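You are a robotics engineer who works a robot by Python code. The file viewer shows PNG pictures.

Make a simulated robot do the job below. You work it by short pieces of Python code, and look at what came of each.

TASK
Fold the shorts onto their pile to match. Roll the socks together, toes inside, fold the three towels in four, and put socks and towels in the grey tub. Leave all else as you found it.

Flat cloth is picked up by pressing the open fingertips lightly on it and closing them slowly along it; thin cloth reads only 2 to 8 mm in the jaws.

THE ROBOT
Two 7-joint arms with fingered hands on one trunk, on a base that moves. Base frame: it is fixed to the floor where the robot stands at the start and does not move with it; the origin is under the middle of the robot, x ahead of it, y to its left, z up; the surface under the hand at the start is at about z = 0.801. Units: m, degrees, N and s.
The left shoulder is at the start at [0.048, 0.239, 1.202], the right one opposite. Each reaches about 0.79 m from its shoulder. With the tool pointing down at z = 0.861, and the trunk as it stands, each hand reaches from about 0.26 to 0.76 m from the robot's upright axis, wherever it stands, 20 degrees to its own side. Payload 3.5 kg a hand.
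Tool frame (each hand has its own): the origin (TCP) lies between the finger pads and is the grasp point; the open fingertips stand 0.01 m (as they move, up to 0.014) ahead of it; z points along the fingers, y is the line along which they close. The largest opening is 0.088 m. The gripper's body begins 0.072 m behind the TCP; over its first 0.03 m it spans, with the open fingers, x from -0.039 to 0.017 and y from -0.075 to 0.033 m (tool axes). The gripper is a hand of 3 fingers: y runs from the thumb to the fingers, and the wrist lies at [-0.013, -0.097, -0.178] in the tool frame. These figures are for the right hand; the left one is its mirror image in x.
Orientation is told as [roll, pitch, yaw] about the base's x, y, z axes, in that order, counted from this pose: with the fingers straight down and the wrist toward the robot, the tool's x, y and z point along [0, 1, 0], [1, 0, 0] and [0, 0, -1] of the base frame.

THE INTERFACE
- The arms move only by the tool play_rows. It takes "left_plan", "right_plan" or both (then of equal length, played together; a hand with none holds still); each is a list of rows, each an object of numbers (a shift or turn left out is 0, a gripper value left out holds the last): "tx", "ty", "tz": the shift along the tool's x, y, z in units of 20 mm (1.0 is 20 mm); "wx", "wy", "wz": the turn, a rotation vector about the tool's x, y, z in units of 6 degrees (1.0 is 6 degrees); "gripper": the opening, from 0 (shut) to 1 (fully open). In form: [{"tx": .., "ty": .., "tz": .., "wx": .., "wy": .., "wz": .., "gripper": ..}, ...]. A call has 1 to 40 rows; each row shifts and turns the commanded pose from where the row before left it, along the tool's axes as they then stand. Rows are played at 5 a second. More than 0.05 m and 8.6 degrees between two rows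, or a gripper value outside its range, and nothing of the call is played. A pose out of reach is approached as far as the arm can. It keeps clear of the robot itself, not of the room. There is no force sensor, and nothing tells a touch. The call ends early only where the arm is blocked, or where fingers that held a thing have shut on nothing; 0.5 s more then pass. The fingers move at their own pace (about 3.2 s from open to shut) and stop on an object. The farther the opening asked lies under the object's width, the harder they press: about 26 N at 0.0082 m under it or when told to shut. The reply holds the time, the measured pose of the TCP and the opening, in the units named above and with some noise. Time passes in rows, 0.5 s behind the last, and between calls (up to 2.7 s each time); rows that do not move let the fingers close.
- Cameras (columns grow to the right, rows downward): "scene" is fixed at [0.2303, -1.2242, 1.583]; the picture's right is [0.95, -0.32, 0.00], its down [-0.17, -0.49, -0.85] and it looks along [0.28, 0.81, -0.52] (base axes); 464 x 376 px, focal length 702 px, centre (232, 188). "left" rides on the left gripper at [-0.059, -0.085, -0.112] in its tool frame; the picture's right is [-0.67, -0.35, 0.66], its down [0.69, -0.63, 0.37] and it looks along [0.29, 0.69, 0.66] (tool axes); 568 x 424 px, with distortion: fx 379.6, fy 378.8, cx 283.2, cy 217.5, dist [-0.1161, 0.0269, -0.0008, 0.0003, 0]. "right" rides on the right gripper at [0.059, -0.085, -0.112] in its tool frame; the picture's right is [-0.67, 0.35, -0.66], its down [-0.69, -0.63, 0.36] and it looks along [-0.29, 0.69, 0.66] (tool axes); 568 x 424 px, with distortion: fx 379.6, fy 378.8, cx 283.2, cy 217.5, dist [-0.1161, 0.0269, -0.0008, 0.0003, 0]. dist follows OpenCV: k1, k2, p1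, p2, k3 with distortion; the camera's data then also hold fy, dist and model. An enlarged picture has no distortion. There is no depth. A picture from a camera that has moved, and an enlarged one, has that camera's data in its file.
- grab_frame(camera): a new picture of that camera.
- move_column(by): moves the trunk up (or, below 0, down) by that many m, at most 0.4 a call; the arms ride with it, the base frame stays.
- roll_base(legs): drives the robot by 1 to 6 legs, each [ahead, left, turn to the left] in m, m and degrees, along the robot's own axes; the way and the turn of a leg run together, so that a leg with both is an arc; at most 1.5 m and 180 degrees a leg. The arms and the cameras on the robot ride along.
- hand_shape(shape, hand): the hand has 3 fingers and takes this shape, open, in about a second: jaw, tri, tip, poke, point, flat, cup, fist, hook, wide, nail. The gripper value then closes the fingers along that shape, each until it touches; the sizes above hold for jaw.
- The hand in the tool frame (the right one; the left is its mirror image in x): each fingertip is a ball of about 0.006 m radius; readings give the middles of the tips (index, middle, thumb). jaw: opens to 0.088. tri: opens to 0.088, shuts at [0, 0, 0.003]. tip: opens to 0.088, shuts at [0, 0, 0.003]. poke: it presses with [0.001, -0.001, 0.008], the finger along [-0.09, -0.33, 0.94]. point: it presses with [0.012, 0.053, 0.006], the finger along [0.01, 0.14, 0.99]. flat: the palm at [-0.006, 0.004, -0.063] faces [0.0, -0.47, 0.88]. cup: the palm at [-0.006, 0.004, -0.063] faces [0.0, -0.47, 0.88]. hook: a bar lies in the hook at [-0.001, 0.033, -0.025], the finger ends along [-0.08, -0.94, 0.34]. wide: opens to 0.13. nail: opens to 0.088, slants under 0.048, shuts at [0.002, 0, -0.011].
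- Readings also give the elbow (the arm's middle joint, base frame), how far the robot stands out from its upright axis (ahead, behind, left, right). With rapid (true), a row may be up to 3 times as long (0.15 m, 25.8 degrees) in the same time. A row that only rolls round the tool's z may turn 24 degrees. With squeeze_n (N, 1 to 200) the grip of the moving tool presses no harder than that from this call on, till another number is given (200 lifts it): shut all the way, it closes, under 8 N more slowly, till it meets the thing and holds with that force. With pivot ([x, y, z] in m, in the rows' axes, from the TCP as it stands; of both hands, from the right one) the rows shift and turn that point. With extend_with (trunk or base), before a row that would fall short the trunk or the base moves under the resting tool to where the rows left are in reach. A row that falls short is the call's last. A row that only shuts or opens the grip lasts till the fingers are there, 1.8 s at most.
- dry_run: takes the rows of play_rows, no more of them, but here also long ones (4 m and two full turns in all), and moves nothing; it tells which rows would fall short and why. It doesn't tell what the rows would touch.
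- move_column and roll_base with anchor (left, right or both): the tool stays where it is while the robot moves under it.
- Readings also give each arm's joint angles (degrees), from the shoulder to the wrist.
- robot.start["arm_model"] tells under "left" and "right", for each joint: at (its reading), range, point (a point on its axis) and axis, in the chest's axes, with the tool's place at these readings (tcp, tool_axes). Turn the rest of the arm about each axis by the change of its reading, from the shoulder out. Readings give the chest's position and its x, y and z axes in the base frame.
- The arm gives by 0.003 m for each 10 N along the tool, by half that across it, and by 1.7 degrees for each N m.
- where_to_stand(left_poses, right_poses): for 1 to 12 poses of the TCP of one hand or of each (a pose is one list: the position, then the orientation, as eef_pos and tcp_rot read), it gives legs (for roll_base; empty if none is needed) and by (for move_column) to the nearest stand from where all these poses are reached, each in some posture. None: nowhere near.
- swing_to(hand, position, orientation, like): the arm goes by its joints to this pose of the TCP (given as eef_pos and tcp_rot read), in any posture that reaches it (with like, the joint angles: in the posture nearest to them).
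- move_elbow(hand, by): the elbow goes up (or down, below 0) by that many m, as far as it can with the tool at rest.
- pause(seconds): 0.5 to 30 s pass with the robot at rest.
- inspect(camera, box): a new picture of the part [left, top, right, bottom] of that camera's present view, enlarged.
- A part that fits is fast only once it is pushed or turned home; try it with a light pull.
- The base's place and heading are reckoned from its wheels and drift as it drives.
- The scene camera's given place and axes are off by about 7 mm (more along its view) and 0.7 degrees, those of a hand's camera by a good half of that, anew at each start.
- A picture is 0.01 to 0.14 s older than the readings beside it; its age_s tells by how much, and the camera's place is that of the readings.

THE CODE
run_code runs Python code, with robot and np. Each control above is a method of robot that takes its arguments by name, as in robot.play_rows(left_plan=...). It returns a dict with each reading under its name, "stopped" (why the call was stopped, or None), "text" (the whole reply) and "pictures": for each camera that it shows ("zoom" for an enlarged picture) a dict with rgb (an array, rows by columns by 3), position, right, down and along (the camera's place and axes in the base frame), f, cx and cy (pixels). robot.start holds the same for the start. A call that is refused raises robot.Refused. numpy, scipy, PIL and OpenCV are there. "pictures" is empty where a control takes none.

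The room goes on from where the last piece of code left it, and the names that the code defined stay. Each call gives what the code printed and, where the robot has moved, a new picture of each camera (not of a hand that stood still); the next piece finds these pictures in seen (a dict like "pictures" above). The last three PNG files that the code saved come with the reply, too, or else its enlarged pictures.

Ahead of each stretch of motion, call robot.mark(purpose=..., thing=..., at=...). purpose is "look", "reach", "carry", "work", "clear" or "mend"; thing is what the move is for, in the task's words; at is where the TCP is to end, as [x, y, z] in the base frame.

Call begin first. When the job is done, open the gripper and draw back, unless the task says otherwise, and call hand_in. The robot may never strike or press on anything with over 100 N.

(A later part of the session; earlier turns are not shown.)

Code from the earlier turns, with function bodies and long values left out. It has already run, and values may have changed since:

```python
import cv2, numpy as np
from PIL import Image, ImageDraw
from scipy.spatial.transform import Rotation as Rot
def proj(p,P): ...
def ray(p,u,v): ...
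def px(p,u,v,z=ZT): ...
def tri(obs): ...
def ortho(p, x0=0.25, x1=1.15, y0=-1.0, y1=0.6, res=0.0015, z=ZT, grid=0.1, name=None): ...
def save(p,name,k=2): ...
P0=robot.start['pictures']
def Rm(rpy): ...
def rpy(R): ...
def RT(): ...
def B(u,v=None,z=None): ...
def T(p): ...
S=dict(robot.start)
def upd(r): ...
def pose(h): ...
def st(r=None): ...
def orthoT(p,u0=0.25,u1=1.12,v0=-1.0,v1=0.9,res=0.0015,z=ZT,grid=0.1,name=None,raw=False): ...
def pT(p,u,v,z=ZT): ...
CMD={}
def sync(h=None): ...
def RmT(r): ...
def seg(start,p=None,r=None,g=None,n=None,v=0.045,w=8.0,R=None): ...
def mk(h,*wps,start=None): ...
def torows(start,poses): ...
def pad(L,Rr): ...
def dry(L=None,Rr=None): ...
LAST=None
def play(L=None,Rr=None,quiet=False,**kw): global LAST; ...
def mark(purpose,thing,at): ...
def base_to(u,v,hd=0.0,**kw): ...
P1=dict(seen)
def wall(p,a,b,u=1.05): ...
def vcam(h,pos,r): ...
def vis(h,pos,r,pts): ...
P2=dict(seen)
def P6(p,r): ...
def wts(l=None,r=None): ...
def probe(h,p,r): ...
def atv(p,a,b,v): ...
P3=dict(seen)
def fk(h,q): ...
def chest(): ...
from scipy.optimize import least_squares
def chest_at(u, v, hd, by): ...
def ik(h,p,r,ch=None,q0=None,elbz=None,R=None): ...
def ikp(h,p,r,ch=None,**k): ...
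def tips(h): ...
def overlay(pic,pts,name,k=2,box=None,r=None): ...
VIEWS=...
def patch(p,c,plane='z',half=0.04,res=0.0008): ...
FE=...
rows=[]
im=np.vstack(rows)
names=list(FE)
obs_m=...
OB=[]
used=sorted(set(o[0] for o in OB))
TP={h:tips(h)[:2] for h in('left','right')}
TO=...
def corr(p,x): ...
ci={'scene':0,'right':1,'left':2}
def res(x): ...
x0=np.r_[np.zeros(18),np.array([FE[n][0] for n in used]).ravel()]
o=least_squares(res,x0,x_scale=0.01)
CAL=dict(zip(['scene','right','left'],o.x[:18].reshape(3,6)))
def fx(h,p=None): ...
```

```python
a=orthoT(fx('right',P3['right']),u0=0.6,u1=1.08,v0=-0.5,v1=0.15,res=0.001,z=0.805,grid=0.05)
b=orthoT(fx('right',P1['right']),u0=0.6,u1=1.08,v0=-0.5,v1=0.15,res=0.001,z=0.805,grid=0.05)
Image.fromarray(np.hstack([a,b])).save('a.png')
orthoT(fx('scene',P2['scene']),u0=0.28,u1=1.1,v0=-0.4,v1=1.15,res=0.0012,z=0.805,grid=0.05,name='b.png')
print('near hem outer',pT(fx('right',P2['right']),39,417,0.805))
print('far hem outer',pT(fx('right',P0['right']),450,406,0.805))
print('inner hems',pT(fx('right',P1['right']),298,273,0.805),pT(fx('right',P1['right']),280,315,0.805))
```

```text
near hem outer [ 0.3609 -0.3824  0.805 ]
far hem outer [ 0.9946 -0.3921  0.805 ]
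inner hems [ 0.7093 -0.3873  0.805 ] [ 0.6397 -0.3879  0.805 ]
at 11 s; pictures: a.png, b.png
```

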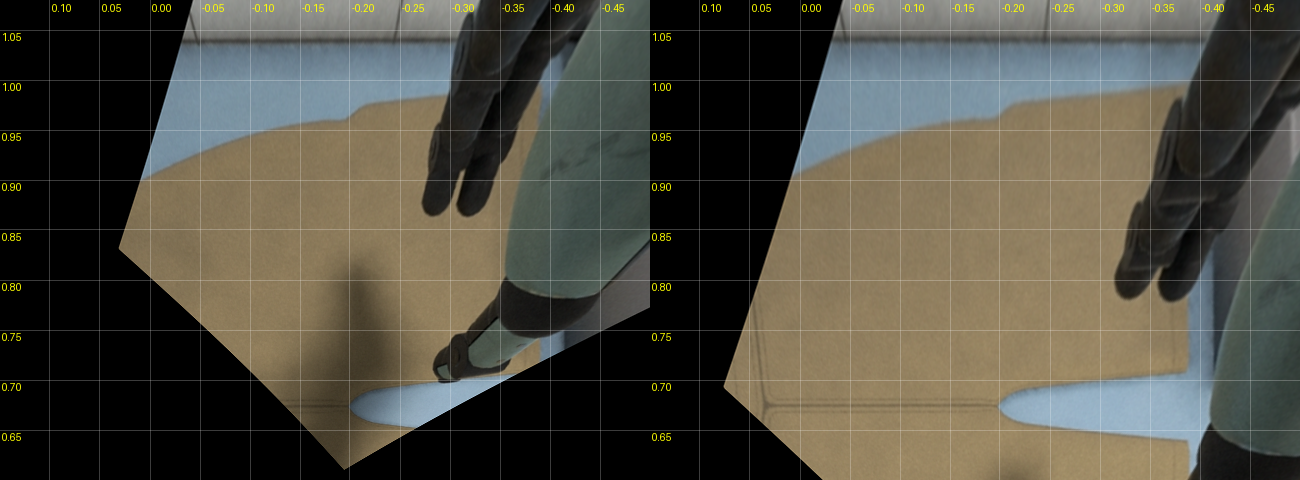

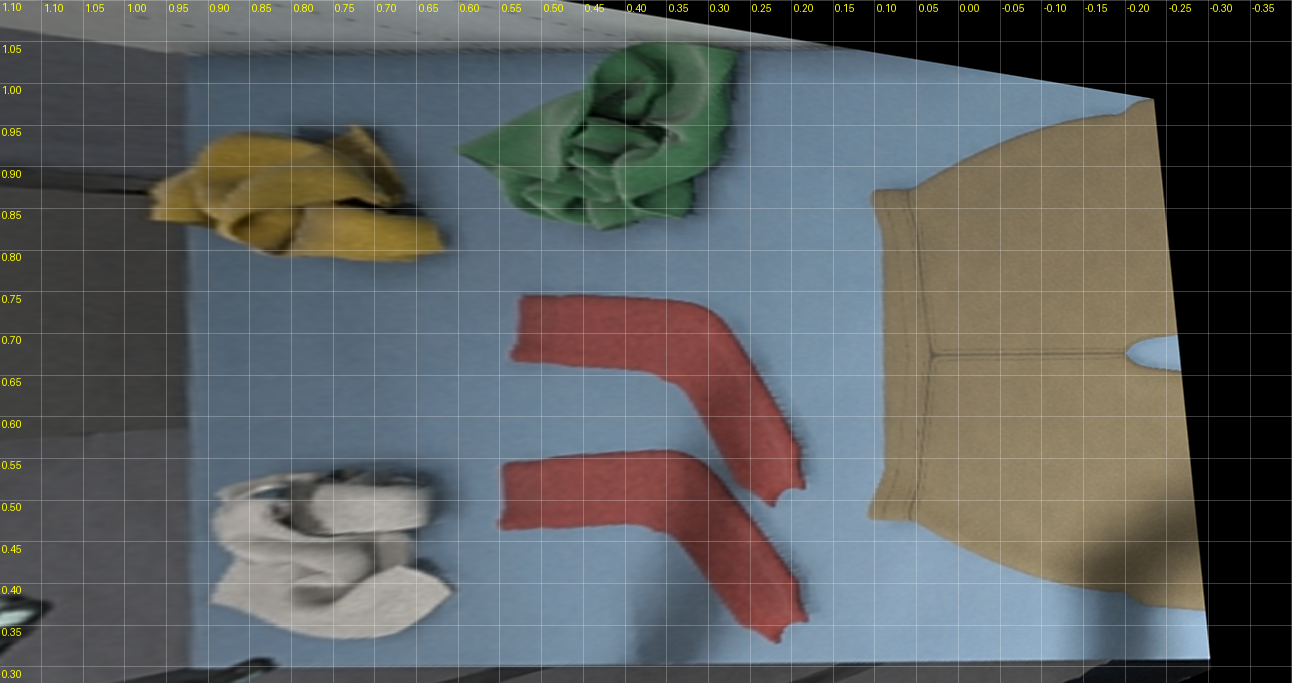

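```python
def G(w): return float(np.clip(w/0.088,0,1))
mark('reach','shorts',(0.969,-0.345,0.85))
r=base_to(0.11,-0.12,13); st(r)
L=mk('left',dict(p=(0.846,0.068,0.86),r=(0,0,0),n=8))
Rr=mk('right',dict(p=(0.966,-0.345,0.86),r=(0,0,-3),n=8))
d=dry(L,Rr)
if not r['stopped'] and 'every row' in d['text']:
    play(L,Rr); st()
```

```text
left T [0.7035 0.2342 0.9704] rpyT [ 0.1 -0.2 12.9] w 0.0559 j [107.1, -4.4, 45.0, 93.5, 28.6, -158.8, 40.6] elbT [0.5  0.09 0.92]
right T [ 0.8292 -0.1775  0.9695] rpyT [-0.2  0.1 13. ] w 0.0553 j [107.6, -0.4, 44.5, 84.3, 23.8, -148.0, 35.6] elbT [ 0.57 -0.15  0.92]
base T [ 0.108 -0.114] 12.7 trunk [-0.057, 0.397] chestT [ 0.201 -0.098  0.959] out [0.75, 0.26, 0.32, 0.31] t 13.4
DRY every row is in reach
left fingertips at the last pose, as now bent (base frame): [[0.82, -0.322, 0.857], [0.827, -0.309, 0.857], [0.762, -0.288, 0.857]]
right fingertips at the last pose, as now bent (base frame): [[0.755, -0.738, 0.856], [0.748, -0.751, 0.857], [0.694, -0.711, 0.857]]
left err mm [ 0.3 -0.   0.2] deg 0.1 w 0.0559
right err mm [ 0.1  0.3 -0.4] deg 0.0 w 0.0553
left T [0.8463 0.068  0.8602] rpyT [0.1 0.  0.1] w 0.0559 j [99.7, 2.3, 8.7, 55.1, 34.0, -109.9, 42.4] elbT [0.5  0.11 0.89]
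right T [ 0.9661 -0.3447  0.8596] rpyT [ 0.  0. -3.] w 0.0553 j [96.2, 30.7, 34.1, 46.8, 20.5, -102.6, 25.4] elbT [ 0.61 -0.31  0.91]
base T [ 0.108 -0.114] 12.7 trunk [-0.057, 0.397] chestT [ 0.202 -0.098  0.959] out [0.84, 0.26, 0.31, 0.45] t 16.2
at 16 s; pictures: scene, right, left
```

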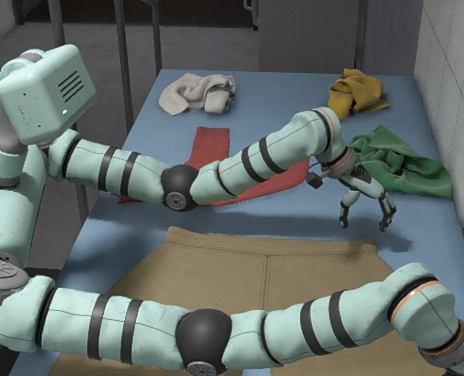

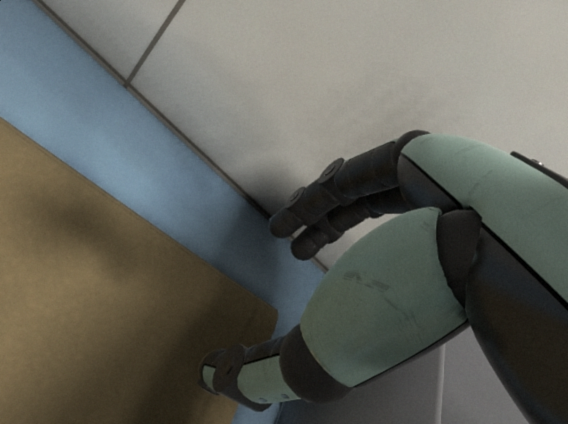

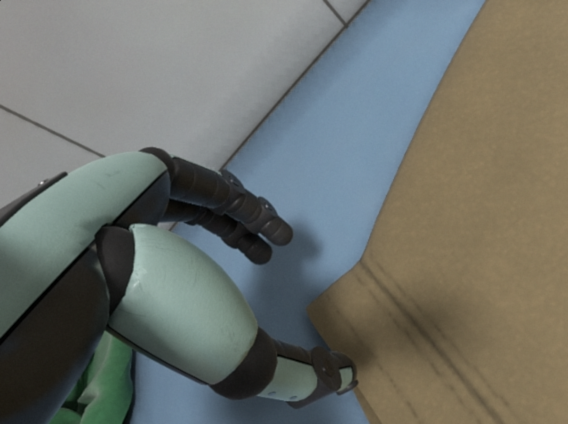

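```python
def local(h,z=0.806,half=0.12,res=0.0005,pic=None,c=None):
    p=T(pose(h)[0]) if c is None else c;u0,u1,v0,v1=p[0]-half,p[0]+half,p[1]-half,p[1]+half
    im=Image.fromarray(orthoT(fx(h,pic),u0,u1,v0,v1,res=res,z=z,grid=0.02 if half<0.13 else 0.05));D=ImageDraw.Draw(im)
    for t in tips(h):
        t=T(t);a=(v1-t[1])/res;b=(u1-t[0])/res;r=0.006/res;D.ellipse([a-r,b-r,a+r,b+r],outline=(255,0,255))
    return np.array(im)
def locals_(name='a.png',**k): Image.fromarray(np.hstack([local('left',**k),local('right',**k)])).save(name)
locals_()
```

```text
at 16 s; pictures: a.png
```

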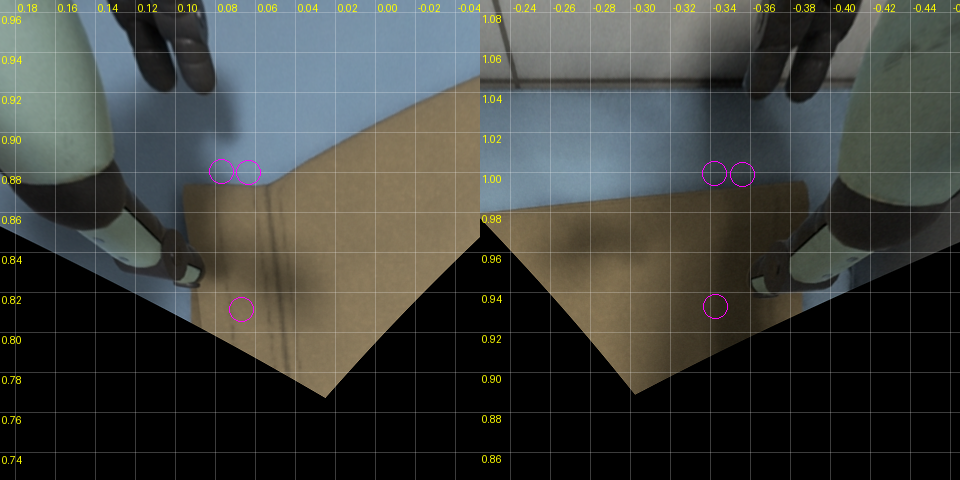

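```python
L=mk('left',dict(p=(0.850,0.072,0.825),n=2),dict(p=(0.850,0.072,0.8105),n=3))
Rr=mk('right',dict(p=(0.970,-0.347,0.825),n=2),dict(p=(0.970,-0.347,0.8105),n=3))
mark('reach','shorts',(0.970,-0.347,0.8105))
play(L,Rr); st(); print(S['left_fingertips'],S['right_fingertips'])
for h in('left','right'): save(LAST['pictures'][h],f'd_{h}.png',1)
L=mk('left',dict(p=(0.850-0.024,0.072,0.8105),g=0,n=12),dict(n=2))
Rr=mk('right',dict(p=(0.970-0.024,-0.3458,0.8105),g=0,n=12),dict(n=2))
play(L,Rr); st(); print(S['left_fingertips'],S['right_fingertips'])
```

```text
left err mm [-0.3 -1.1  2.3] deg 0.2 w 0.0555
right err mm [-0.4  0.9  2.1] deg 0.1 w 0.0553
left T [0.8497 0.0709 0.8128] rpyT [0.1 0.1 0.1] w 0.0555 j [94.5, 2.3, 6.2, 55.2, 32.0, -103.2, 39.9] elbT [0.5  0.12 0.86]
right T [ 0.9696 -0.3461  0.8126] rpyT [ 0.   0.1 -2.9] w 0.0553 j [91.1, 29.7, 33.4, 46.7, 20.4, -96.5, 23.5] elbT [ 0.61 -0.32  0.88]
base T [ 0.108 -0.114] 12.7 trunk [-0.057, 0.397] chestT [ 0.201 -0.098  0.96 ] out [0.84, 0.26, 0.31, 0.45] t 17.6
[[-0.0044, 0.0335, 0.0031], [0.0093, 0.0343, 0.0031], [0.0002, -0.0333, 0.0024]] [[0.0045, 0.0329, 0.004], [-0.0093, 0.0332, 0.0029], [0.0003, -0.0335, 0.0028]]
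Traceback (most recent call last):
  File "code22", line 6, in <module>
    for h in('left','right'): save(LAST['pictures'][h],f'd_{h}.png',1)
                                   ~~~~~~~~~~~~~~~~^^^
KeyError: 'left'
at 18 s; pictures: scene, right, left
```

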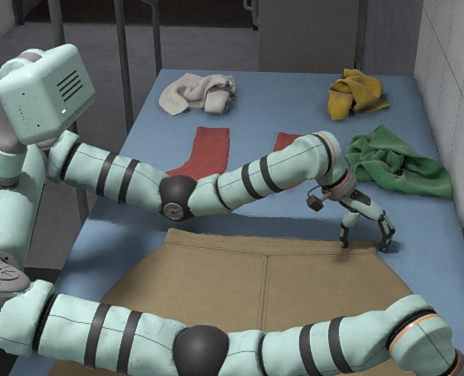

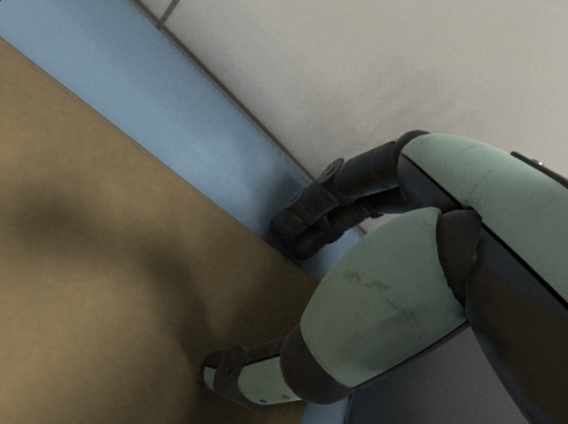

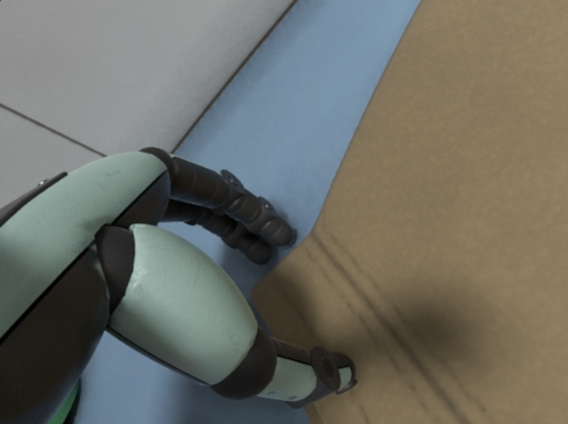

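```python
mark('work','shorts',(0.946,-0.3458,0.8105))
L=mk('left',dict(p=(0.850-0.024,0.072,0.8105),g=0,n=12),dict(n=2))
Rr=mk('right',dict(p=(0.970-0.024,-0.3458,0.8105),g=0,n=12),dict(n=2))
play(L,Rr); st(); print(S['left_fingertips'],S['right_fingertips'])
```

```text
left err mm [11.8 -6.   7. ] deg 0.8 w 0.016
right err mm [10.9 -3.5  2.5] deg 0.2 w 0.0167
STOPPED stopped in row 8 (left hand): the arm was blocked; the commanded pose is now the measured one
t: 19.7
left_eef_pos: [0.7846, -0.3011, 0.8175]
left_tcp_rot: [0.3, -0.7, -25.6]
left_grip_width: 0.016
left_shape: jaw
left_fingertips: [[-0.0051, 0.0123, 0.0018], [0.0092, 0.0131, 0.0016], [-0.0013, -0.0063, 0.0011]]
left_joint angles: [91.7, 2.8, 3.7, 61.3, 35.4, -107.0, 42.7]
left_elbow: [0.498, -0.099, 0.85]
right_eef_pos: [0.7133, -0.7272, 0.813]
right_tcp_rot: [0.2, 0.0, -28.5]
right_grip_width: 0.0167
right_shape: jaw
right_fingertips: [[0.0049, 0.0155, 0.0035], [-0.0087, 0.0155, 0.0033], [-0.0003, -0.0154, 0.0027]]
right_joint angles: [88.7, 27.5, 35.0, 53.4, 21.4, -101.1, 24.5]
right
left T [0.8378 0.066  0.8175] rpyT [ 0.3 -0.7 -0.1] w 0.016 j [91.7, 2.8, 3.7, 61.3, 35.4, -107.0, 42.7] elbT [0.49 0.13 0.85]
right T [ 0.9569 -0.3493  0.813 ] rpyT [ 0.2  0.  -3. ] w 0.0167 j [88.7, 27.5, 35.0, 53.4, 21.4, -101.1, 24.5] elbT [ 0.6  -0.31  0.87]
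base T [ 0.108 -0.114] 12.7 trunk [-0.058, 0.396] chestT [ 0.2   -0.102  0.96 ] out [0.82, 0.26, 0.31, 0.45] t 19.7
[[-0.0051, 0.0123, 0.0018], [0.0092, 0.0131, 0.0016], [-0.0013, -0.0063, 0.0011]] [[0.0049, 0.0155, 0.0035], [-0.0087, 0.0155, 0.0033], [-0.0003, -0.0154, 0.0027]]
at 20 s; pictures: scene, right, left
```

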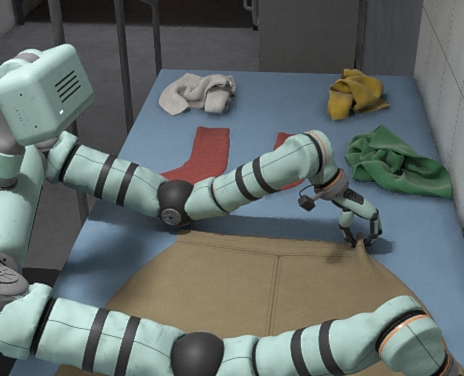

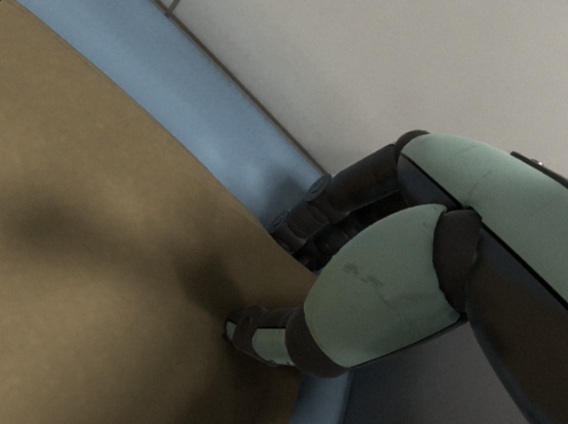

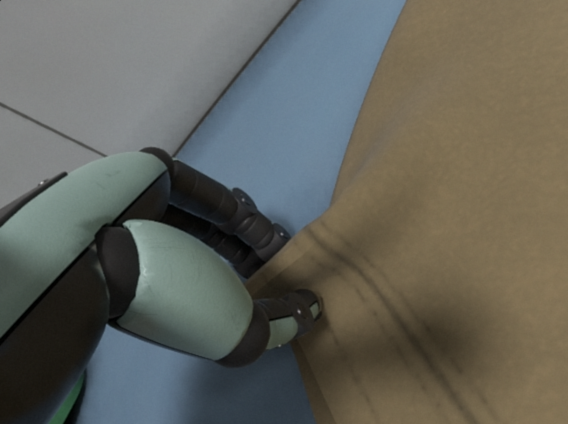

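```python
z=robot.inspect(camera='scene',box=[120,160,250,270])['pictures']['zoom']; save(z,'a.png',1.3)
z=robot.inspect(camera='scene',box=[310,190,410,280])['pictures']['zoom']; save(z,'b.png',1.3)
print(T(S['left_elbow']),T(S['right_elbow']))
for ez in(0.85,0.9,0.95,1.0): ikp('left',T(pose('left')[0]).round(3),(0,0,0),elbz=ez)
```

```text
[0.49210807 0.12503858 0.85      ] [ 0.60206388 -0.3122196   0.869     ]
left [0.838 0.066 0.818] (0, 0, 0) err 0.0 0.0 q [  93.    2.    7.   60.   33. -107.   41.] elbow [0.493 0.115 0.856]
left [0.838 0.066 0.818] (0, 0, 0) err 0.0 0.0 q [ 97.  21. -31.  60.  64. -98.  58.] elbow [0.499 0.194 0.893]
left [0.838 0.066 0.818] (0, 0, 0) err 0.0 0.0 q [105.  31. -55.  60.  80. -86.  63.] elbow [0.499 0.224 0.942]
left [0.838 0.066 0.818] (0, 0, 0) err 0.0 0.0 q [115.  35. -77.  61.  92. -73.  64.] elbow [0.496 0.229 0.989]
at 20 s; pictures: a.png, b.png
```

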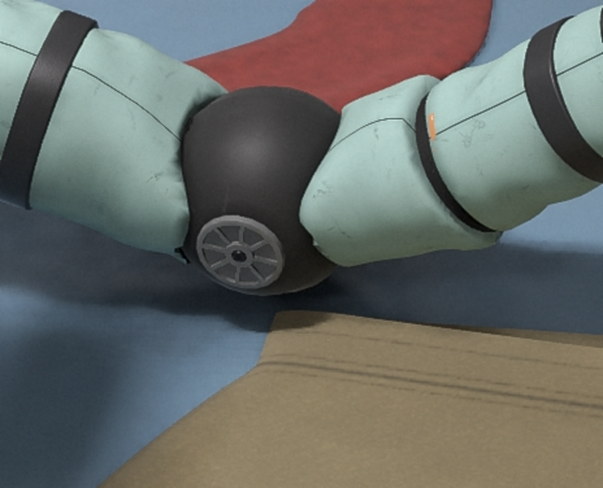

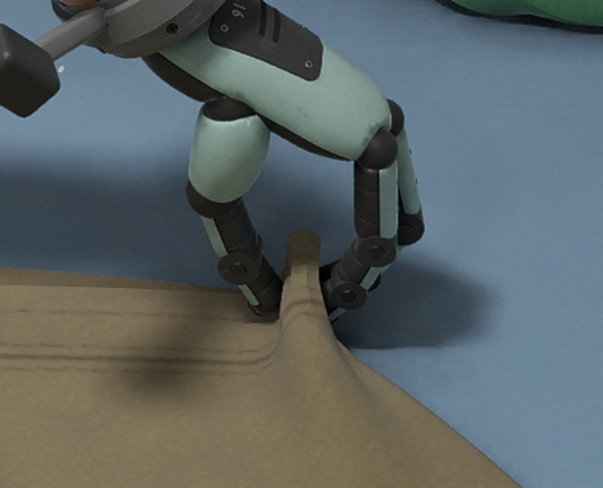

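```python
mark('mend','left elbow, off the table',T(pose('left')[0]))
r=upd(robot.move_elbow(hand='left',by=0.09)); sync(); st(r)
mark('work','shorts',(0.955,-0.349,0.812))
CMD['left']=(*CMD['left'][:2],G(0.016)); CMD['right']=(*CMD['right'][:2],G(0.0167))
L=mk('left',dict(g=0,n=3),dict(n=2))
Rr=mk('right',dict(g=0,n=3),dict(n=2))
play(L,Rr); st(); print(S['left_fingertips'],S['right_fingertips'])
```

```text
STOPPED stopped (left hand): the arm was blocked; the commanded pose is now the measured one
left T [0.8377 0.0672 0.8176] rpyT [ 0.3 -0.5  0.1] w 0.0131 j [92.4, 2.9, 3.1, 60.8, 35.7, -107.3, 43.5] elbT [0.49 0.13 0.85]
right T [ 0.9572 -0.3462  0.8133] rpyT [ 0.   0.2 -2.9] w 0.0184 j [89.1, 27.7, 35.1, 53.1, 21.4, -101.3, 24.4] elbT [ 0.6  -0.31  0.87]
base T [ 0.108 -0.114] 12.8 trunk [-0.058, 0.397] chestT [ 0.2   -0.099  0.959] out [0.82, 0.26, 0.31, 0.45] t 20.6
left err mm [ 1.1 -0.2  0.2] deg 0.1 w 0.0072
right err mm [ 0.1 -0.4 -0.2] deg 0.1 w 0.0044
left T [0.8388 0.067  0.8178] rpyT [ 0.3 -0.5 -0. ] w 0.0072 j [92.2, 2.9, 3.1, 61.0, 35.7, -107.4, 43.5] elbT [0.49 0.12 0.85]
right T [ 0.9573 -0.3466  0.8131] rpyT [ 0.   0.2 -3. ] w 0.0044 j [88.9, 27.5, 35.2, 53.6, 21.5, -101.6, 24.5] elbT [ 0.6  -0.31  0.87]
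base T [ 0.108 -0.114] 12.7 trunk [-0.058, 0.397] chestT [ 0.201 -0.098  0.96 ] out [0.82, 0.26, 0.31, 0.45] t 22.4
[[-0.0053, 0.0094, 0.0036], [0.0081, 0.0078, 0.0016], [-0.0012, -0.0031, -0.0003]] [[0.0051, 0.0064, 0.003], [-0.0107, 0.0058, 0.0023], [0.0002, -0.0045, -0.0006]]
at 23 s; pictures: scene, right, left
```

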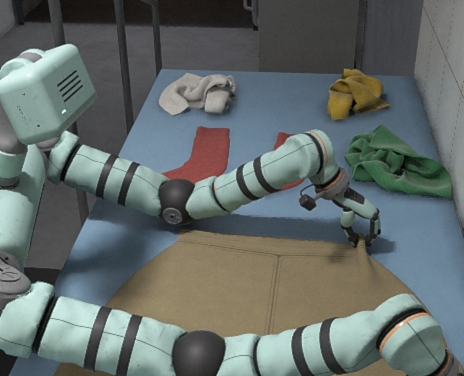

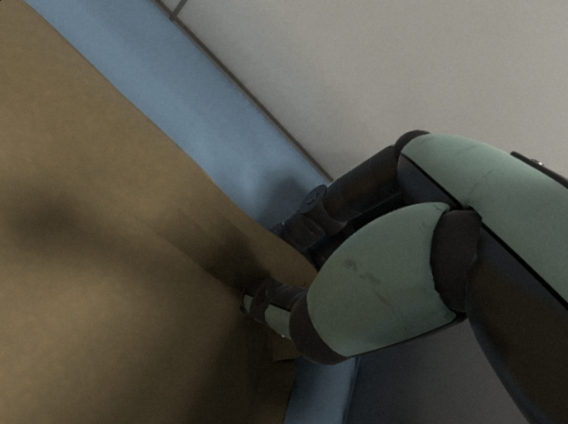

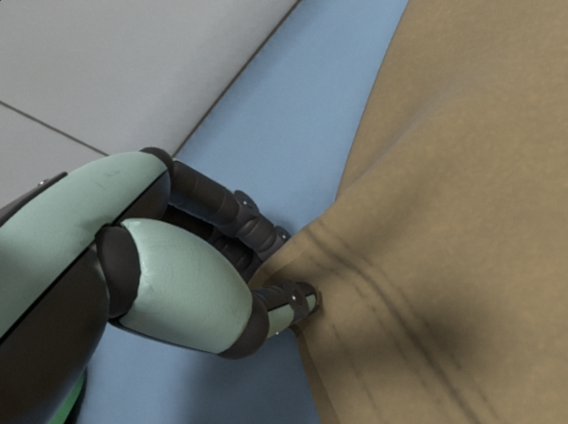

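```python
mark('work','shorts',(0.92,-0.347,0.92))
L=mk('left',dict(p=(0.838,0.067,0.838),n=1),dict(p=(0.825,0.067,0.88),n=4))
Rr=mk('right',dict(p=(0.955,-0.3466,0.838),n=1),dict(p=(0.92,-0.347,0.92),n=4))
r=play(L,Rr); st()
if not r['stopped']:
    r=upd(robot.move_column(by=0.09,anchor='both')); sync(); st(r)
```

```text
left err mm [ 0.5  0.4 -1.5] deg 0.1 w 0.0068
right err mm [ 0.7  0.5 -0.5] deg 0.0 w 0.0025
left T [0.8255 0.0674 0.8785] rpyT [ 0.3 -0.4  0. ] w 0.0068 j [97.6, 8.5, -3.1, 63.6, 50.0, -118.2, 53.7] elbT [0.5  0.14 0.88]
right T [ 0.9207 -0.3465  0.9195] rpyT [ 0.   0.2 -2.9] w 0.0025 j [98.6, 25.9, 40.6, 63.0, 22.7, -123.2, 29.6] elbT [ 0.61 -0.29  0.92]
base T [ 0.108 -0.114] 12.7 trunk [-0.058, 0.397] chestT [ 0.201 -0.098  0.959] out [0.78, 0.26, 0.31, 0.44] t 24.1
left T [0.8265 0.0674 0.8771] rpyT [ 0.3 -0.3 -0. ] w 0.0044 j [86.2, 7.4, -12.7, 44.1, 41.9, -86.7, 40.6] elbT [0.45 0.14 0.99]
right T [ 0.9215 -0.3469  0.9172] rpyT [-0.1  0.3 -3. ] w 0.0025 j [81.1, 24.9, 33.8, 48.9, 19.5, -97.2, 24.3] elbT [ 0.56 -0.32  0.99]
base T [ 0.108 -0.114] 12.7 trunk [-0.148, 0.307] chestT [ 0.156 -0.108  1.066] out [0.78, 0.26, 0.31, 0.44] t 26.5
at 27 s; pictures: scene, right, left
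```

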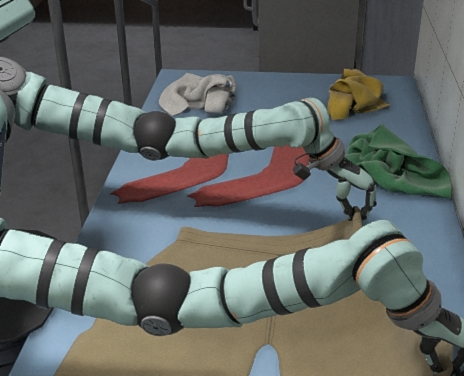

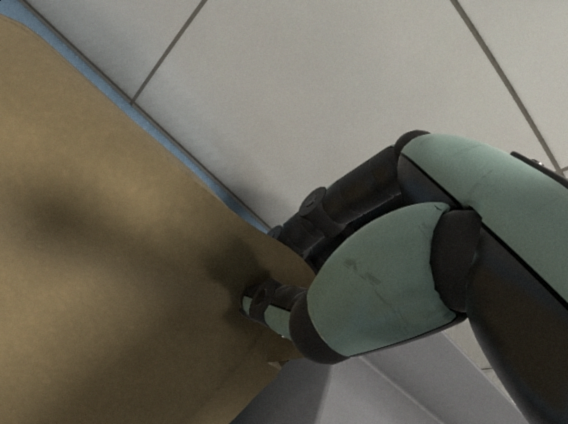

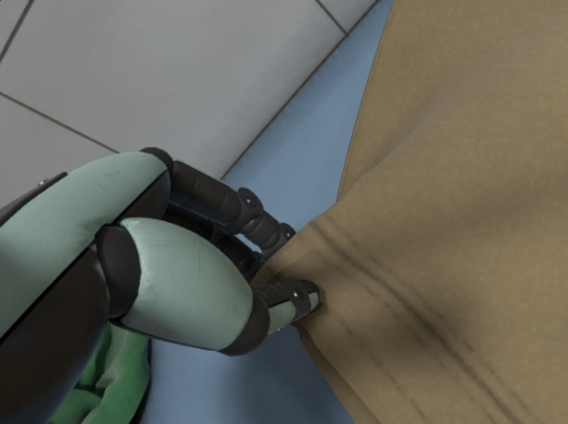

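```python
mark('work','shorts',(0.66,-0.347,1.045))
L=mk('left',dict(p=(0.77,0.067,0.925),n=4),dict(p=(0.675,0.067,0.945),n=4))
Rr=mk('right',dict(p=(0.81,-0.347,1.01),n=4),dict(p=(0.66,-0.347,1.045),n=4))
d=dry(L,Rr)
r=play(L,Rr); st()
if not r['stopped']:
    r=upd(robot.move_column(by=0.10,anchor='both')); sync(); st(r)
if not r['stopped']:
    r=base_to(0.02,-0.12,0,anchor='both'); st(r)
```

```text
DRY every row is in reach
left fingertips at the last pose, as now bent (base frame): [[0.643, -0.239, 0.942], [0.648, -0.222, 0.943], [0.633, -0.23, 0.944]]
right fingertips at the last pose, as now bent (base frame): [[0.453, -0.596, 1.044], [0.446, -0.609, 1.045], [0.441, -0.595, 1.046]]
left err mm [-1.8  1.4  0.9] deg 0.1 w 0.0044
right err mm [-1.4 -0.4  2.3] deg 0.1 w 0.0025
left T [0.6732 0.0684 0.9459] rpyT [ 0.2 -0.4  0. ] w 0.0044 j [69.1, 12.7, -13.1, 100.1, 73.8, -142.9, 80.5] elbT [0.41 0.19 0.91]
right T [ 0.6586 -0.3474  1.0473] rpyT [-0.   0.4 -3. ] w 0.0025 j [98.7, -6.8, 60.3, 122.6, 13.4, -165.0, 19.0] elbT [ 0.51 -0.15  1.03]
base T [ 0.108 -0.114] 12.7 trunk [-0.148, 0.307] chestT [ 0.155 -0.108  1.067] out [0.64, 0.26, 0.31, 0.38] t 29.2
left T [0.6736 0.068  0.9444] rpyT [ 0.2 -0.4  0. ] w 0.0044 j [54.7, 15.0, -24.0, 88.4, 53.7, -107.6, 61.7] elbT [0.35 0.2  0.99]
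right T [ 0.6588 -0.3475  1.0466] rpyT [-0.1  0.5 -3. ] w 0.0025 j [68.1, -12.8, 54.6, 120.9, 17.9, -144.2, 16.9] elbT [ 0.44 -0.19  1.03]
base T [ 0.108 -0.114] 12.7 trunk [-0.248, 0.207] chestT [ 0.117 -0.117  1.173] out [0.64, 0.26, 0.33, 0.38] t 31.7
left T [0.6726 0.0724 0.9456] rpyT [ 0.2 -0.6  0.4] w 0.0044 j [55.4, 25.0, -16.2, 78.1, 52.6, -99.5, 55.5] elbT [0.33 0.19 1.01]
right T [ 0.6608 -0.3436  1.0478] rpyT [ 0.   0.1 -2.6] w 0.0025 j [71.6, -8.2, 39.6, 84.2, 14.0, -119.8, 23.8] elbT [ 0.35 -0.27  1.05]
base T [ 0.023 -0.123] 0.2 trunk [-0.248, 0.207] chestT [ 0.03  -0.124  1.174] out [0.69, 0.26, 0.39, 0.32] t 34.7
at 35 s; pictures: scene, right, left
```

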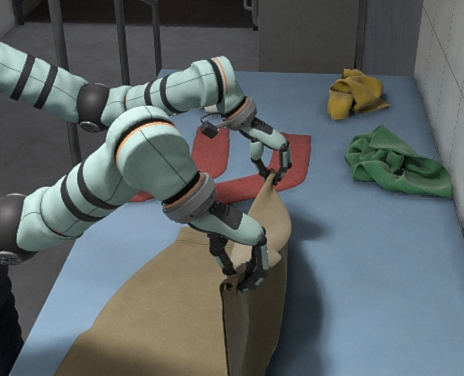

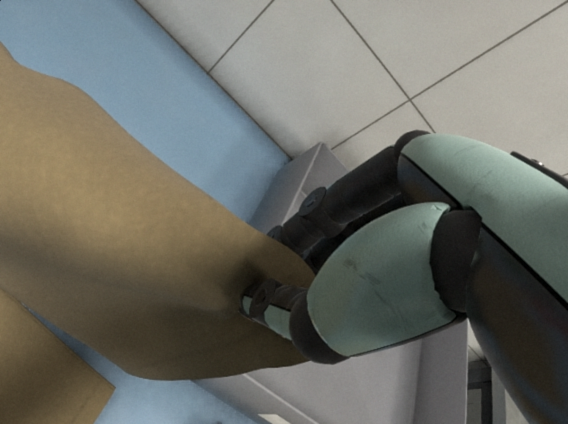

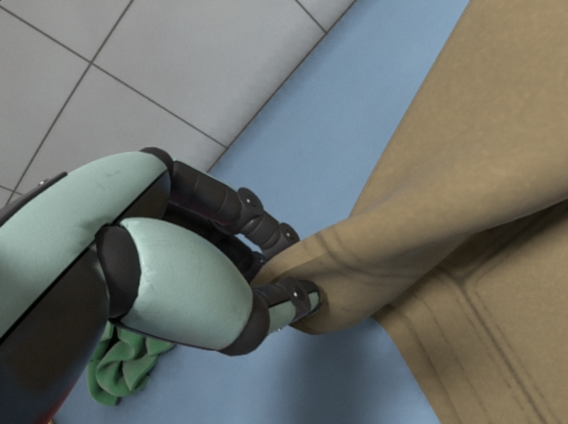

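```python
P4=dict(seen)
a=orthoT(fx('scene'),u0=0.3,u1=0.8,v0=-0.45,v1=0.2,res=0.001,z=0.806,grid=0.05)
b=orthoT(fx('left'),u0=0.55,u1=0.85,v0=-0.1,v1=0.2,res=0.0006,z=0.806,grid=0.05)
c=orthoT(fx('right'),u0=0.55,u1=0.85,v0=-0.5,v1=-0.2,res=0.0006,z=0.806,grid=0.05)
Image.fromarray(np.hstack([a,b,c])).save('a.png')
z=robot.inspect(camera='scene',box=[170,140,320,376])['pictures']['zoom']; save(z,'b.png',1.5)
```

```text
at 35 s; pictures: a.png, b.png
```

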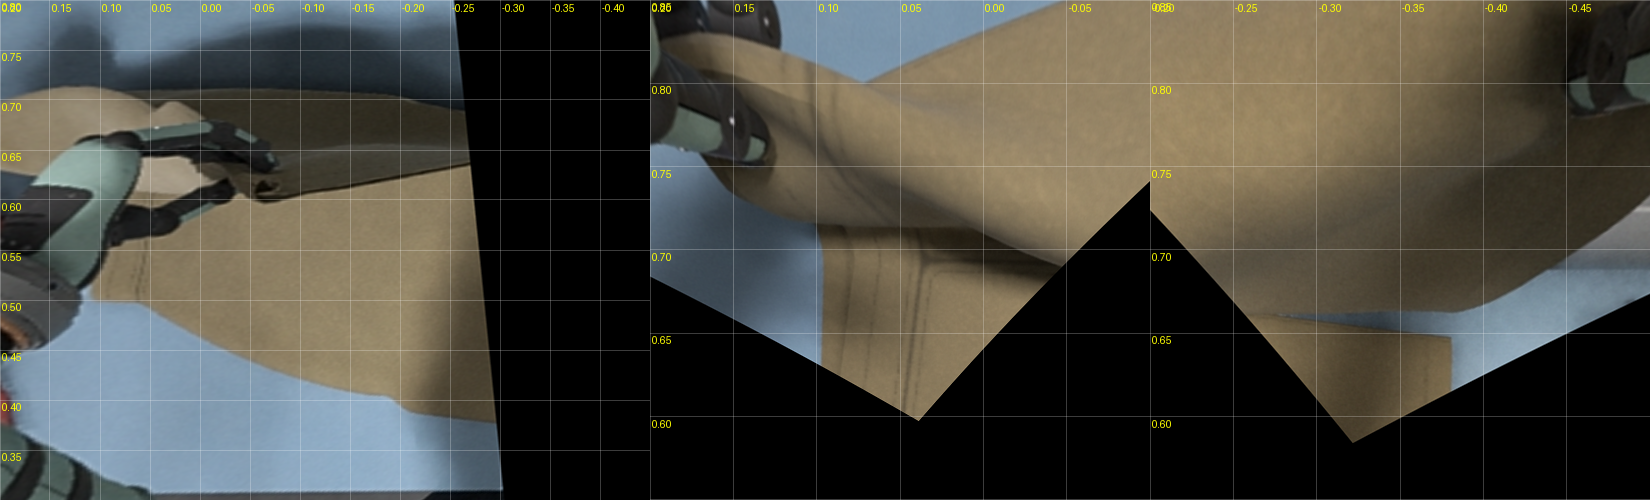

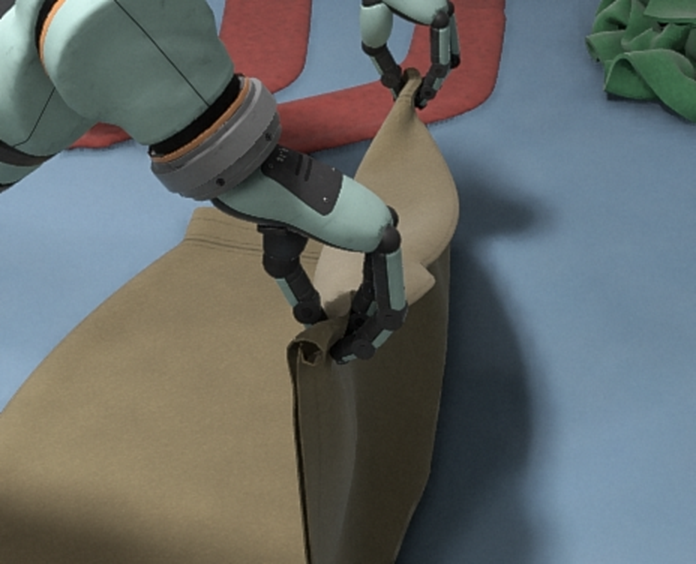

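```python
def arc(c,r0,r1,a0,a1,n):
    return [(c[0]+(r0+(r1-r0)*k/n)*np.cos(np.radians(a0+(a1-a0)*k/n)),c[1]+(r0+(r1-r0)*k/n)*np.sin(np.radians(a0+(a1-a0)*k/n))) for k in range(1,n+1)]
n=12
aL=arc((0.695,0.81),0.137,0.147,99,172,n); aR=arc((0.682,0.81),0.238,0.263,95,175.5,n)
L=mk('left',*[dict(p=(a,0.072,b),r=(0,-35*(k+1)/n,0)) for k,(a,b) in enumerate(aL)])
Rr=mk('right',*[dict(p=(a,-0.344,b),r=(0,-35*(k+1)/n,-2)) for k,(a,b) in enumerate(aR)])
print(len(L),len(Rr),aL[-1],aR[-1])
ikp('left',(aL[-1][0],0.072,aL[-1][1]),(0,-35,0));ikp('right',(aR[-1][0],-0.344,aR[-1][1]),(0,-35,0))
d=dry(L,Rr)
```

```text
12 12 (np.float64(0.549430593894989), np.float64(0.8304584458411297)) (np.float64(0.4198107412281874), np.float64(0.8306347421764233))
left (np.float64(0.549430593894989), 0.072, np.float64(0.8304584458411297)) (0, -35, 0) err 0.0 0.0 q [ 13.  29. -28. 109. -11. -53.  71.] elbow [0.132 0.248 0.902]
right (np.float64(0.4198107412281874), -0.344, np.float64(0.8306347421764233)) (0, -35, 0) err 0.0 0.0 q [-21.   1.  -7. 129.   6. -35.  11.] elbow [-0.047 -0.363  0.888]
DRY every row is in reach
left fingertips at the last pose, as now bent (base frame): [[0.533, -0.183, 0.833], [0.538, -0.166, 0.832], [0.525, -0.174, 0.827]]
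right fingertips at the last pose, as now bent (base frame): [[0.24, -0.491, 0.83], [0.232, -0.504, 0.831], [0.228, -0.49, 0.826]]
at 35 s; pictures: scene
```

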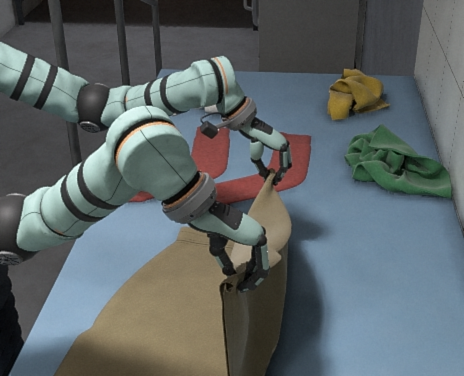

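```python
mark('work','shorts',(0.42,-0.344,0.83))
r=play(L,Rr); st()
z=robot.inspect(camera='scene',box=[30,170,330,376])['pictures']['zoom']; save(z,'b.png',1.6)
```

```text
left err mm [ 0.8 -0.7 -0.4] deg 0.2 w 0.0029
right err mm [ 1.1 -0.5 -1.1] deg 0.2 w 0.0023
left T [0.5502 0.0713 0.8301] rpyT [  0.2 -35.1  -0.1] w 0.0029 j [12.3, 27.1, -26.7, 108.7, -11.4, -51.9, 68.1] elbT [0.13 0.24 0.9 ]
right T [ 0.4209 -0.3445  0.8295] rpyT [ -0.2 -35.   -2. ] w 0.0023 j [-17.9, 15.3, -16.2, 128.7, -15.8, -40.9, 46.4] elbT [-0.03 -0.44  0.89]
base T [ 0.023 -0.123] 0.2 trunk [-0.248, 0.207] chestT [ 0.028 -0.124  1.173] out [0.55, 0.26, 0.44, 0.37] t 38.6
at 39 s; pictures: scene, right, left, b.png
```

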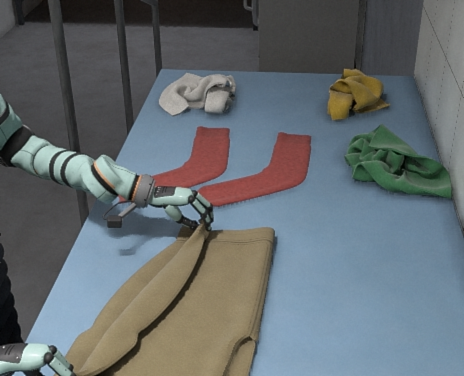

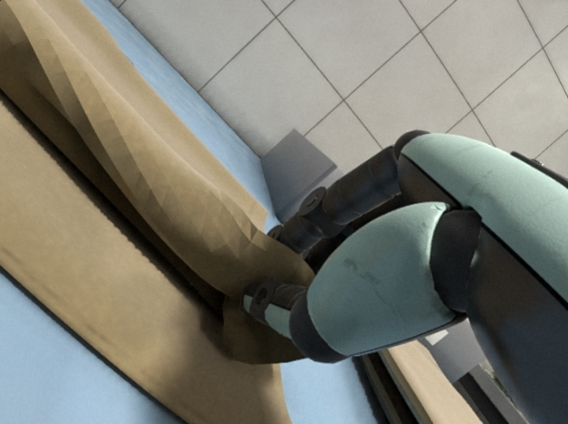

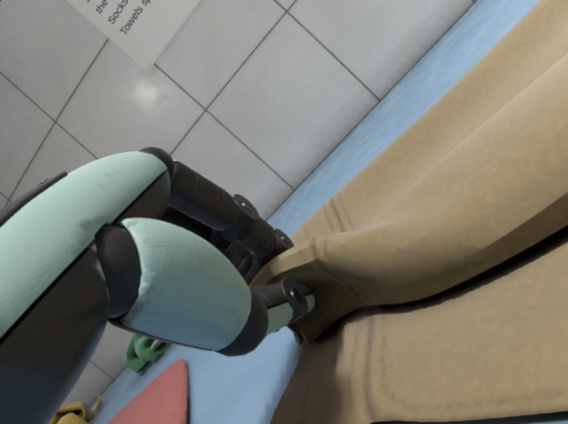

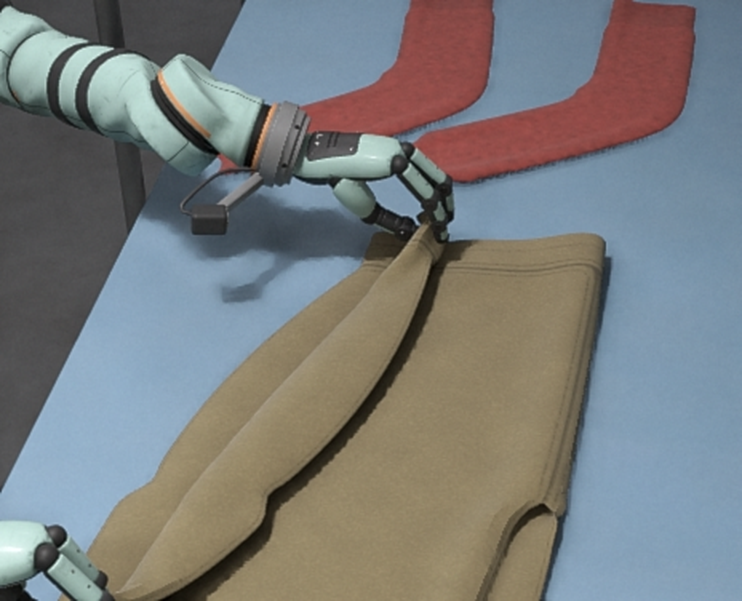

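```python
L=mk('left',dict(p=(0.533,0.072,0.831),r=(0,-20,0),g=G(0.04),n=6),dict(p=(0.475,0.072,0.831),r=(0,-10,0),g=G(0.05),n=6),dict(p=(0.44,0.10,0.93),r=(0,-10,-20),n=4))
Rr=mk('right',dict(p=(0.403,-0.344,0.830),r=(0,-20,-2),g=G(0.04),n=6),dict(p=(0.345,-0.344,0.830),r=(0,-10,-2),g=G(0.05),n=6),dict(p=(0.36,-0.30,0.93),r=(0,-10,0),n=4))
d=dry(L,Rr)
if 'every row' in d['text']:
    mark('clear','shorts',(0.36,-0.30,0.93))
    r=play(L,Rr); st()
    z=robot.inspect(camera='scene',box=[30,170,330,376])['pictures']['zoom']; save(z,'b.png',1.6)
```

```text
DRY right hand would fall short: row 13, 14, 15, 16 (row 13: joint 4 at its end (1 is at the shoulder); short by 0.021 m and 0.0 degrees; the last pose is in reach with the trunk moved by 0.1 m; with extend_with the robot looks for a place from which the rows are in reach)
left fingertips at the last pose, as now bent (base frame): [[0.445, -0.11, 0.928], [0.452, -0.097, 0.928], [0.438, -0.099, 0.927]]
right fingertips at the last pose, as now bent (base frame): [[0.204, -0.424, 0.927], [0.198, -0.438, 0.927], [0.192, -0.424, 0.927]]
at 39 s; pictures: scene
```

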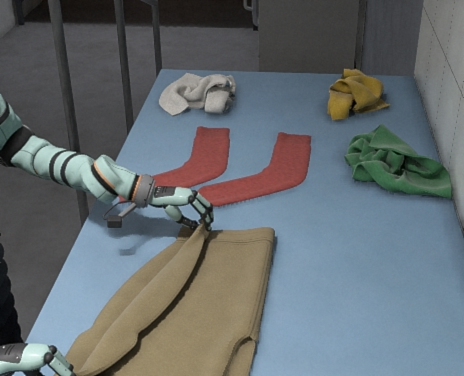

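```python
L=mk('left',dict(p=(0.533,0.072,0.831),r=(0,-20,0),g=G(0.04),n=6),dict(p=(0.475,0.072,0.831),r=(0,-10,0),g=G(0.05),n=6),dict(p=(0.47,0.08,0.865),n=1),dict(p=(0.49,0.13,0.95),r=(0,0,-25),n=4))
Rr=mk('right',dict(p=(0.403,-0.344,0.830),r=(0,-20,-2),g=G(0.04),n=6),dict(p=(0.345,-0.344,0.830),r=(0,-10,-2),g=G(0.05),n=6),dict(p=(0.35,-0.344,0.865),r=(0,-3,-2),n=1),dict(p=(0.42,-0.30,0.97),r=(0,5,0),n=4))
d=dry(L,Rr)
if 'every row' in d['text']:
    mark('clear','shorts',(0.42,-0.30,0.97))
    r=play(L,Rr); st()
    z=robot.inspect(camera='scene',box=[30,170,330,376])['pictures']['zoom']; save(z,'b.png',1.6)
```

```text
DRY right hand would fall short: row 13, 14, 15, 16, 17 (row 13: joint 4 at its end (1 is at the shoulder); short by 0.03 m and 6.0 degrees; another posture of the arm reaches the last pose; with extend_with the robot looks for a place from which the rows are in reach)
left fingertips at the last pose, as now bent (base frame): [[0.502, -0.104, 0.946], [0.51, -0.092, 0.947], [0.496, -0.093, 0.948]]
right fingertips at the last pose, as now bent (base frame): [[0.258, -0.45, 0.965], [0.251, -0.464, 0.965], [0.246, -0.45, 0.968]]
at 39 s; pictures: scene
```

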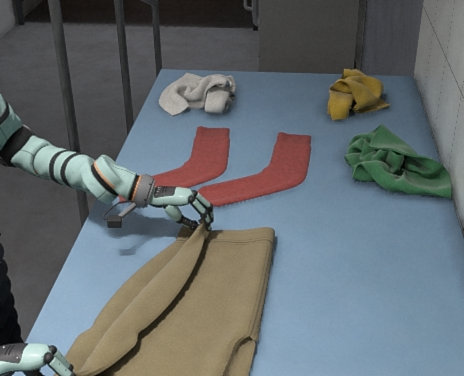

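```python
Rr=mk('right',dict(p=(0.403,-0.344,0.830),r=(0,-20,-2),g=G(0.04),n=6),dict(p=(0.347,-0.344,0.830),r=(0,-14,-2),g=G(0.05),n=6),dict(p=(0.362,-0.344,0.862),r=(0,-20,-2),n=1),dict(p=(0.47,-0.30,0.96),r=(0,0,0),n=4))
d=dry(L,Rr)
if 'every row' not in d['text']:
    Rr=mk('right',dict(p=(0.403,-0.344,0.830),r=(0,-20,-2),g=G(0.04),n=6),dict(p=(0.347,-0.344,0.830),r=(0,-14,-2),g=G(0.05),n=6),dict(p=(0.375,-0.344,0.862),r=(0,-21,-2),n=1),dict(p=(0.49,-0.30,0.95),r=(0,-10,0),n=4))
    d=dry(L,Rr)
if 'every row' in d['text']:
    mark('clear','shorts',T(Rr[-1][0]))
    r=play(L,Rr); st()
    z=robot.inspect(camera='scene',box=[30,170,330,376])['pictures']['zoom']; save(z,'b.png',1.6)
```

```text
DRY right hand would fall short: row 13, 14, 15, 16, 17 (row 13: joint 4 at its end (1 is at the shoulder); short by 0.018 m and 3.0 degrees; another posture of the arm reaches the last pose; with extend_with the robot looks for a place from which the rows are in reach)
left fingertips at the last pose, as now bent (base frame): [[0.502, -0.104, 0.946], [0.51, -0.092, 0.947], [0.496, -0.093, 0.948]]
right fingertips at the last pose, as now bent (base frame): [[0.303, -0.472, 0.956], [0.297, -0.485, 0.956], [0.291, -0.472, 0.958]]
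DRY every row is in reach
left fingertips at the last pose, as now bent (base frame): [[0.502, -0.104, 0.946], [0.51, -0.092, 0.947], [0.496, -0.093, 0.948]]
right fingertips at the last pose, as now bent (base frame): [[0.322, -0.48, 0.947], [0.315, -0.494, 0.947], [0.309, -0.48, 0.947]]
left err mm [ 0.9 -0.1 -1.7] deg 0.3 w 0.0498
right err mm [ 0.7 -0.5 -1.4] deg 0.3 w 0.05
left T [0.4909 0.1299 0.9483] rpyT [  0.1   0.  -24.7] w 0.0498 j [27.2, 47.2, -7.0, 120.8, 84.0, -104.1, 45.5] elbT [0.2  0.32 0.99]
right T [ 0.4907 -0.3005  0.9486] rpyT [ -0.3 -10.1   0.1] w 0.05 j [24.3, 12.7, -9.8, 131.0, 44.5, -124.8, 64.1] elbT [ 0.2  -0.41  0.89]
base T [ 0.023 -0.123] 0.2 trunk [-0.248, 0.207] chestT [ 0.029 -0.124  1.173] out [0.53, 0.26, 0.52, 0.35] t 43.8
at 44 s; pictures: scene, right, left, b.png
```

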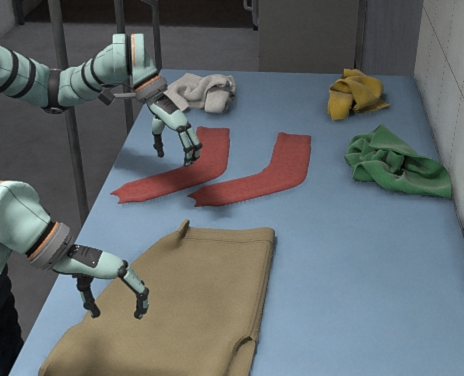

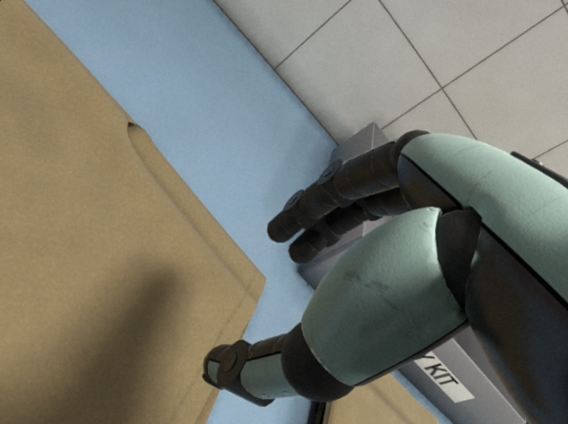

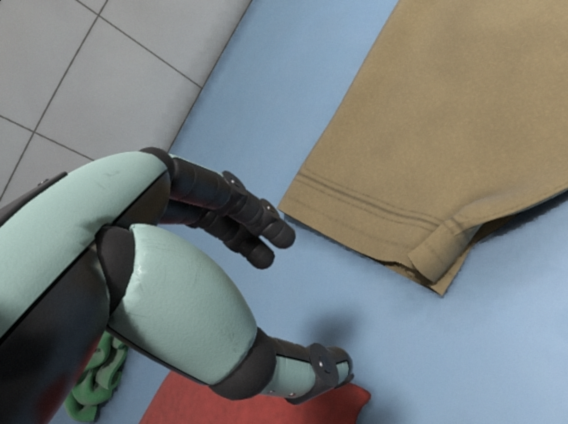

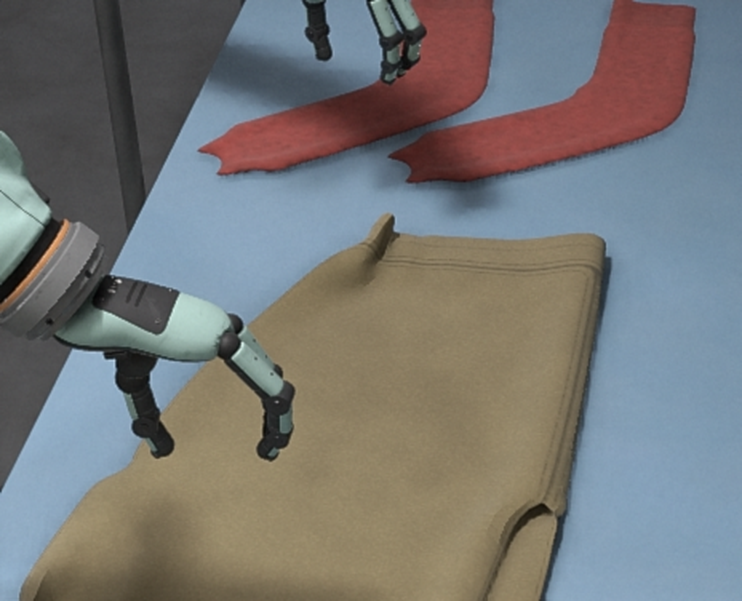

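```python
P5=dict(seen)
z=robot.inspect(camera='left',box=[380,180,510,310])['pictures']['zoom']; save(z,'b.png',1.4)
a=orthoT(fx('scene',P5['scene']),u0=0.3,u1=0.8,v0=-0.45,v1=0.2,res=0.001,z=0.81,grid=0.05)
b=orthoT(fx('left',P5['left']),u0=0.45,u1=0.75,v0=-0.1,v1=0.2,res=0.0006,z=0.812,grid=0.05)
c=orthoT(fx('right',P5['right']),u0=0.45,u1=0.75,v0=-0.45,v1=-0.15,res=0.0006,z=0.81,grid=0.05)
Image.fromarray(np.hstack([a,b,c])).save('a.png')
z=robot.inspect(camera='scene',box=[160,200,290,260])['pictures']['zoom']; save(z,'c.png',1.6)
```

```text
at 44 s; pictures: b.png, a.png, c.png
```

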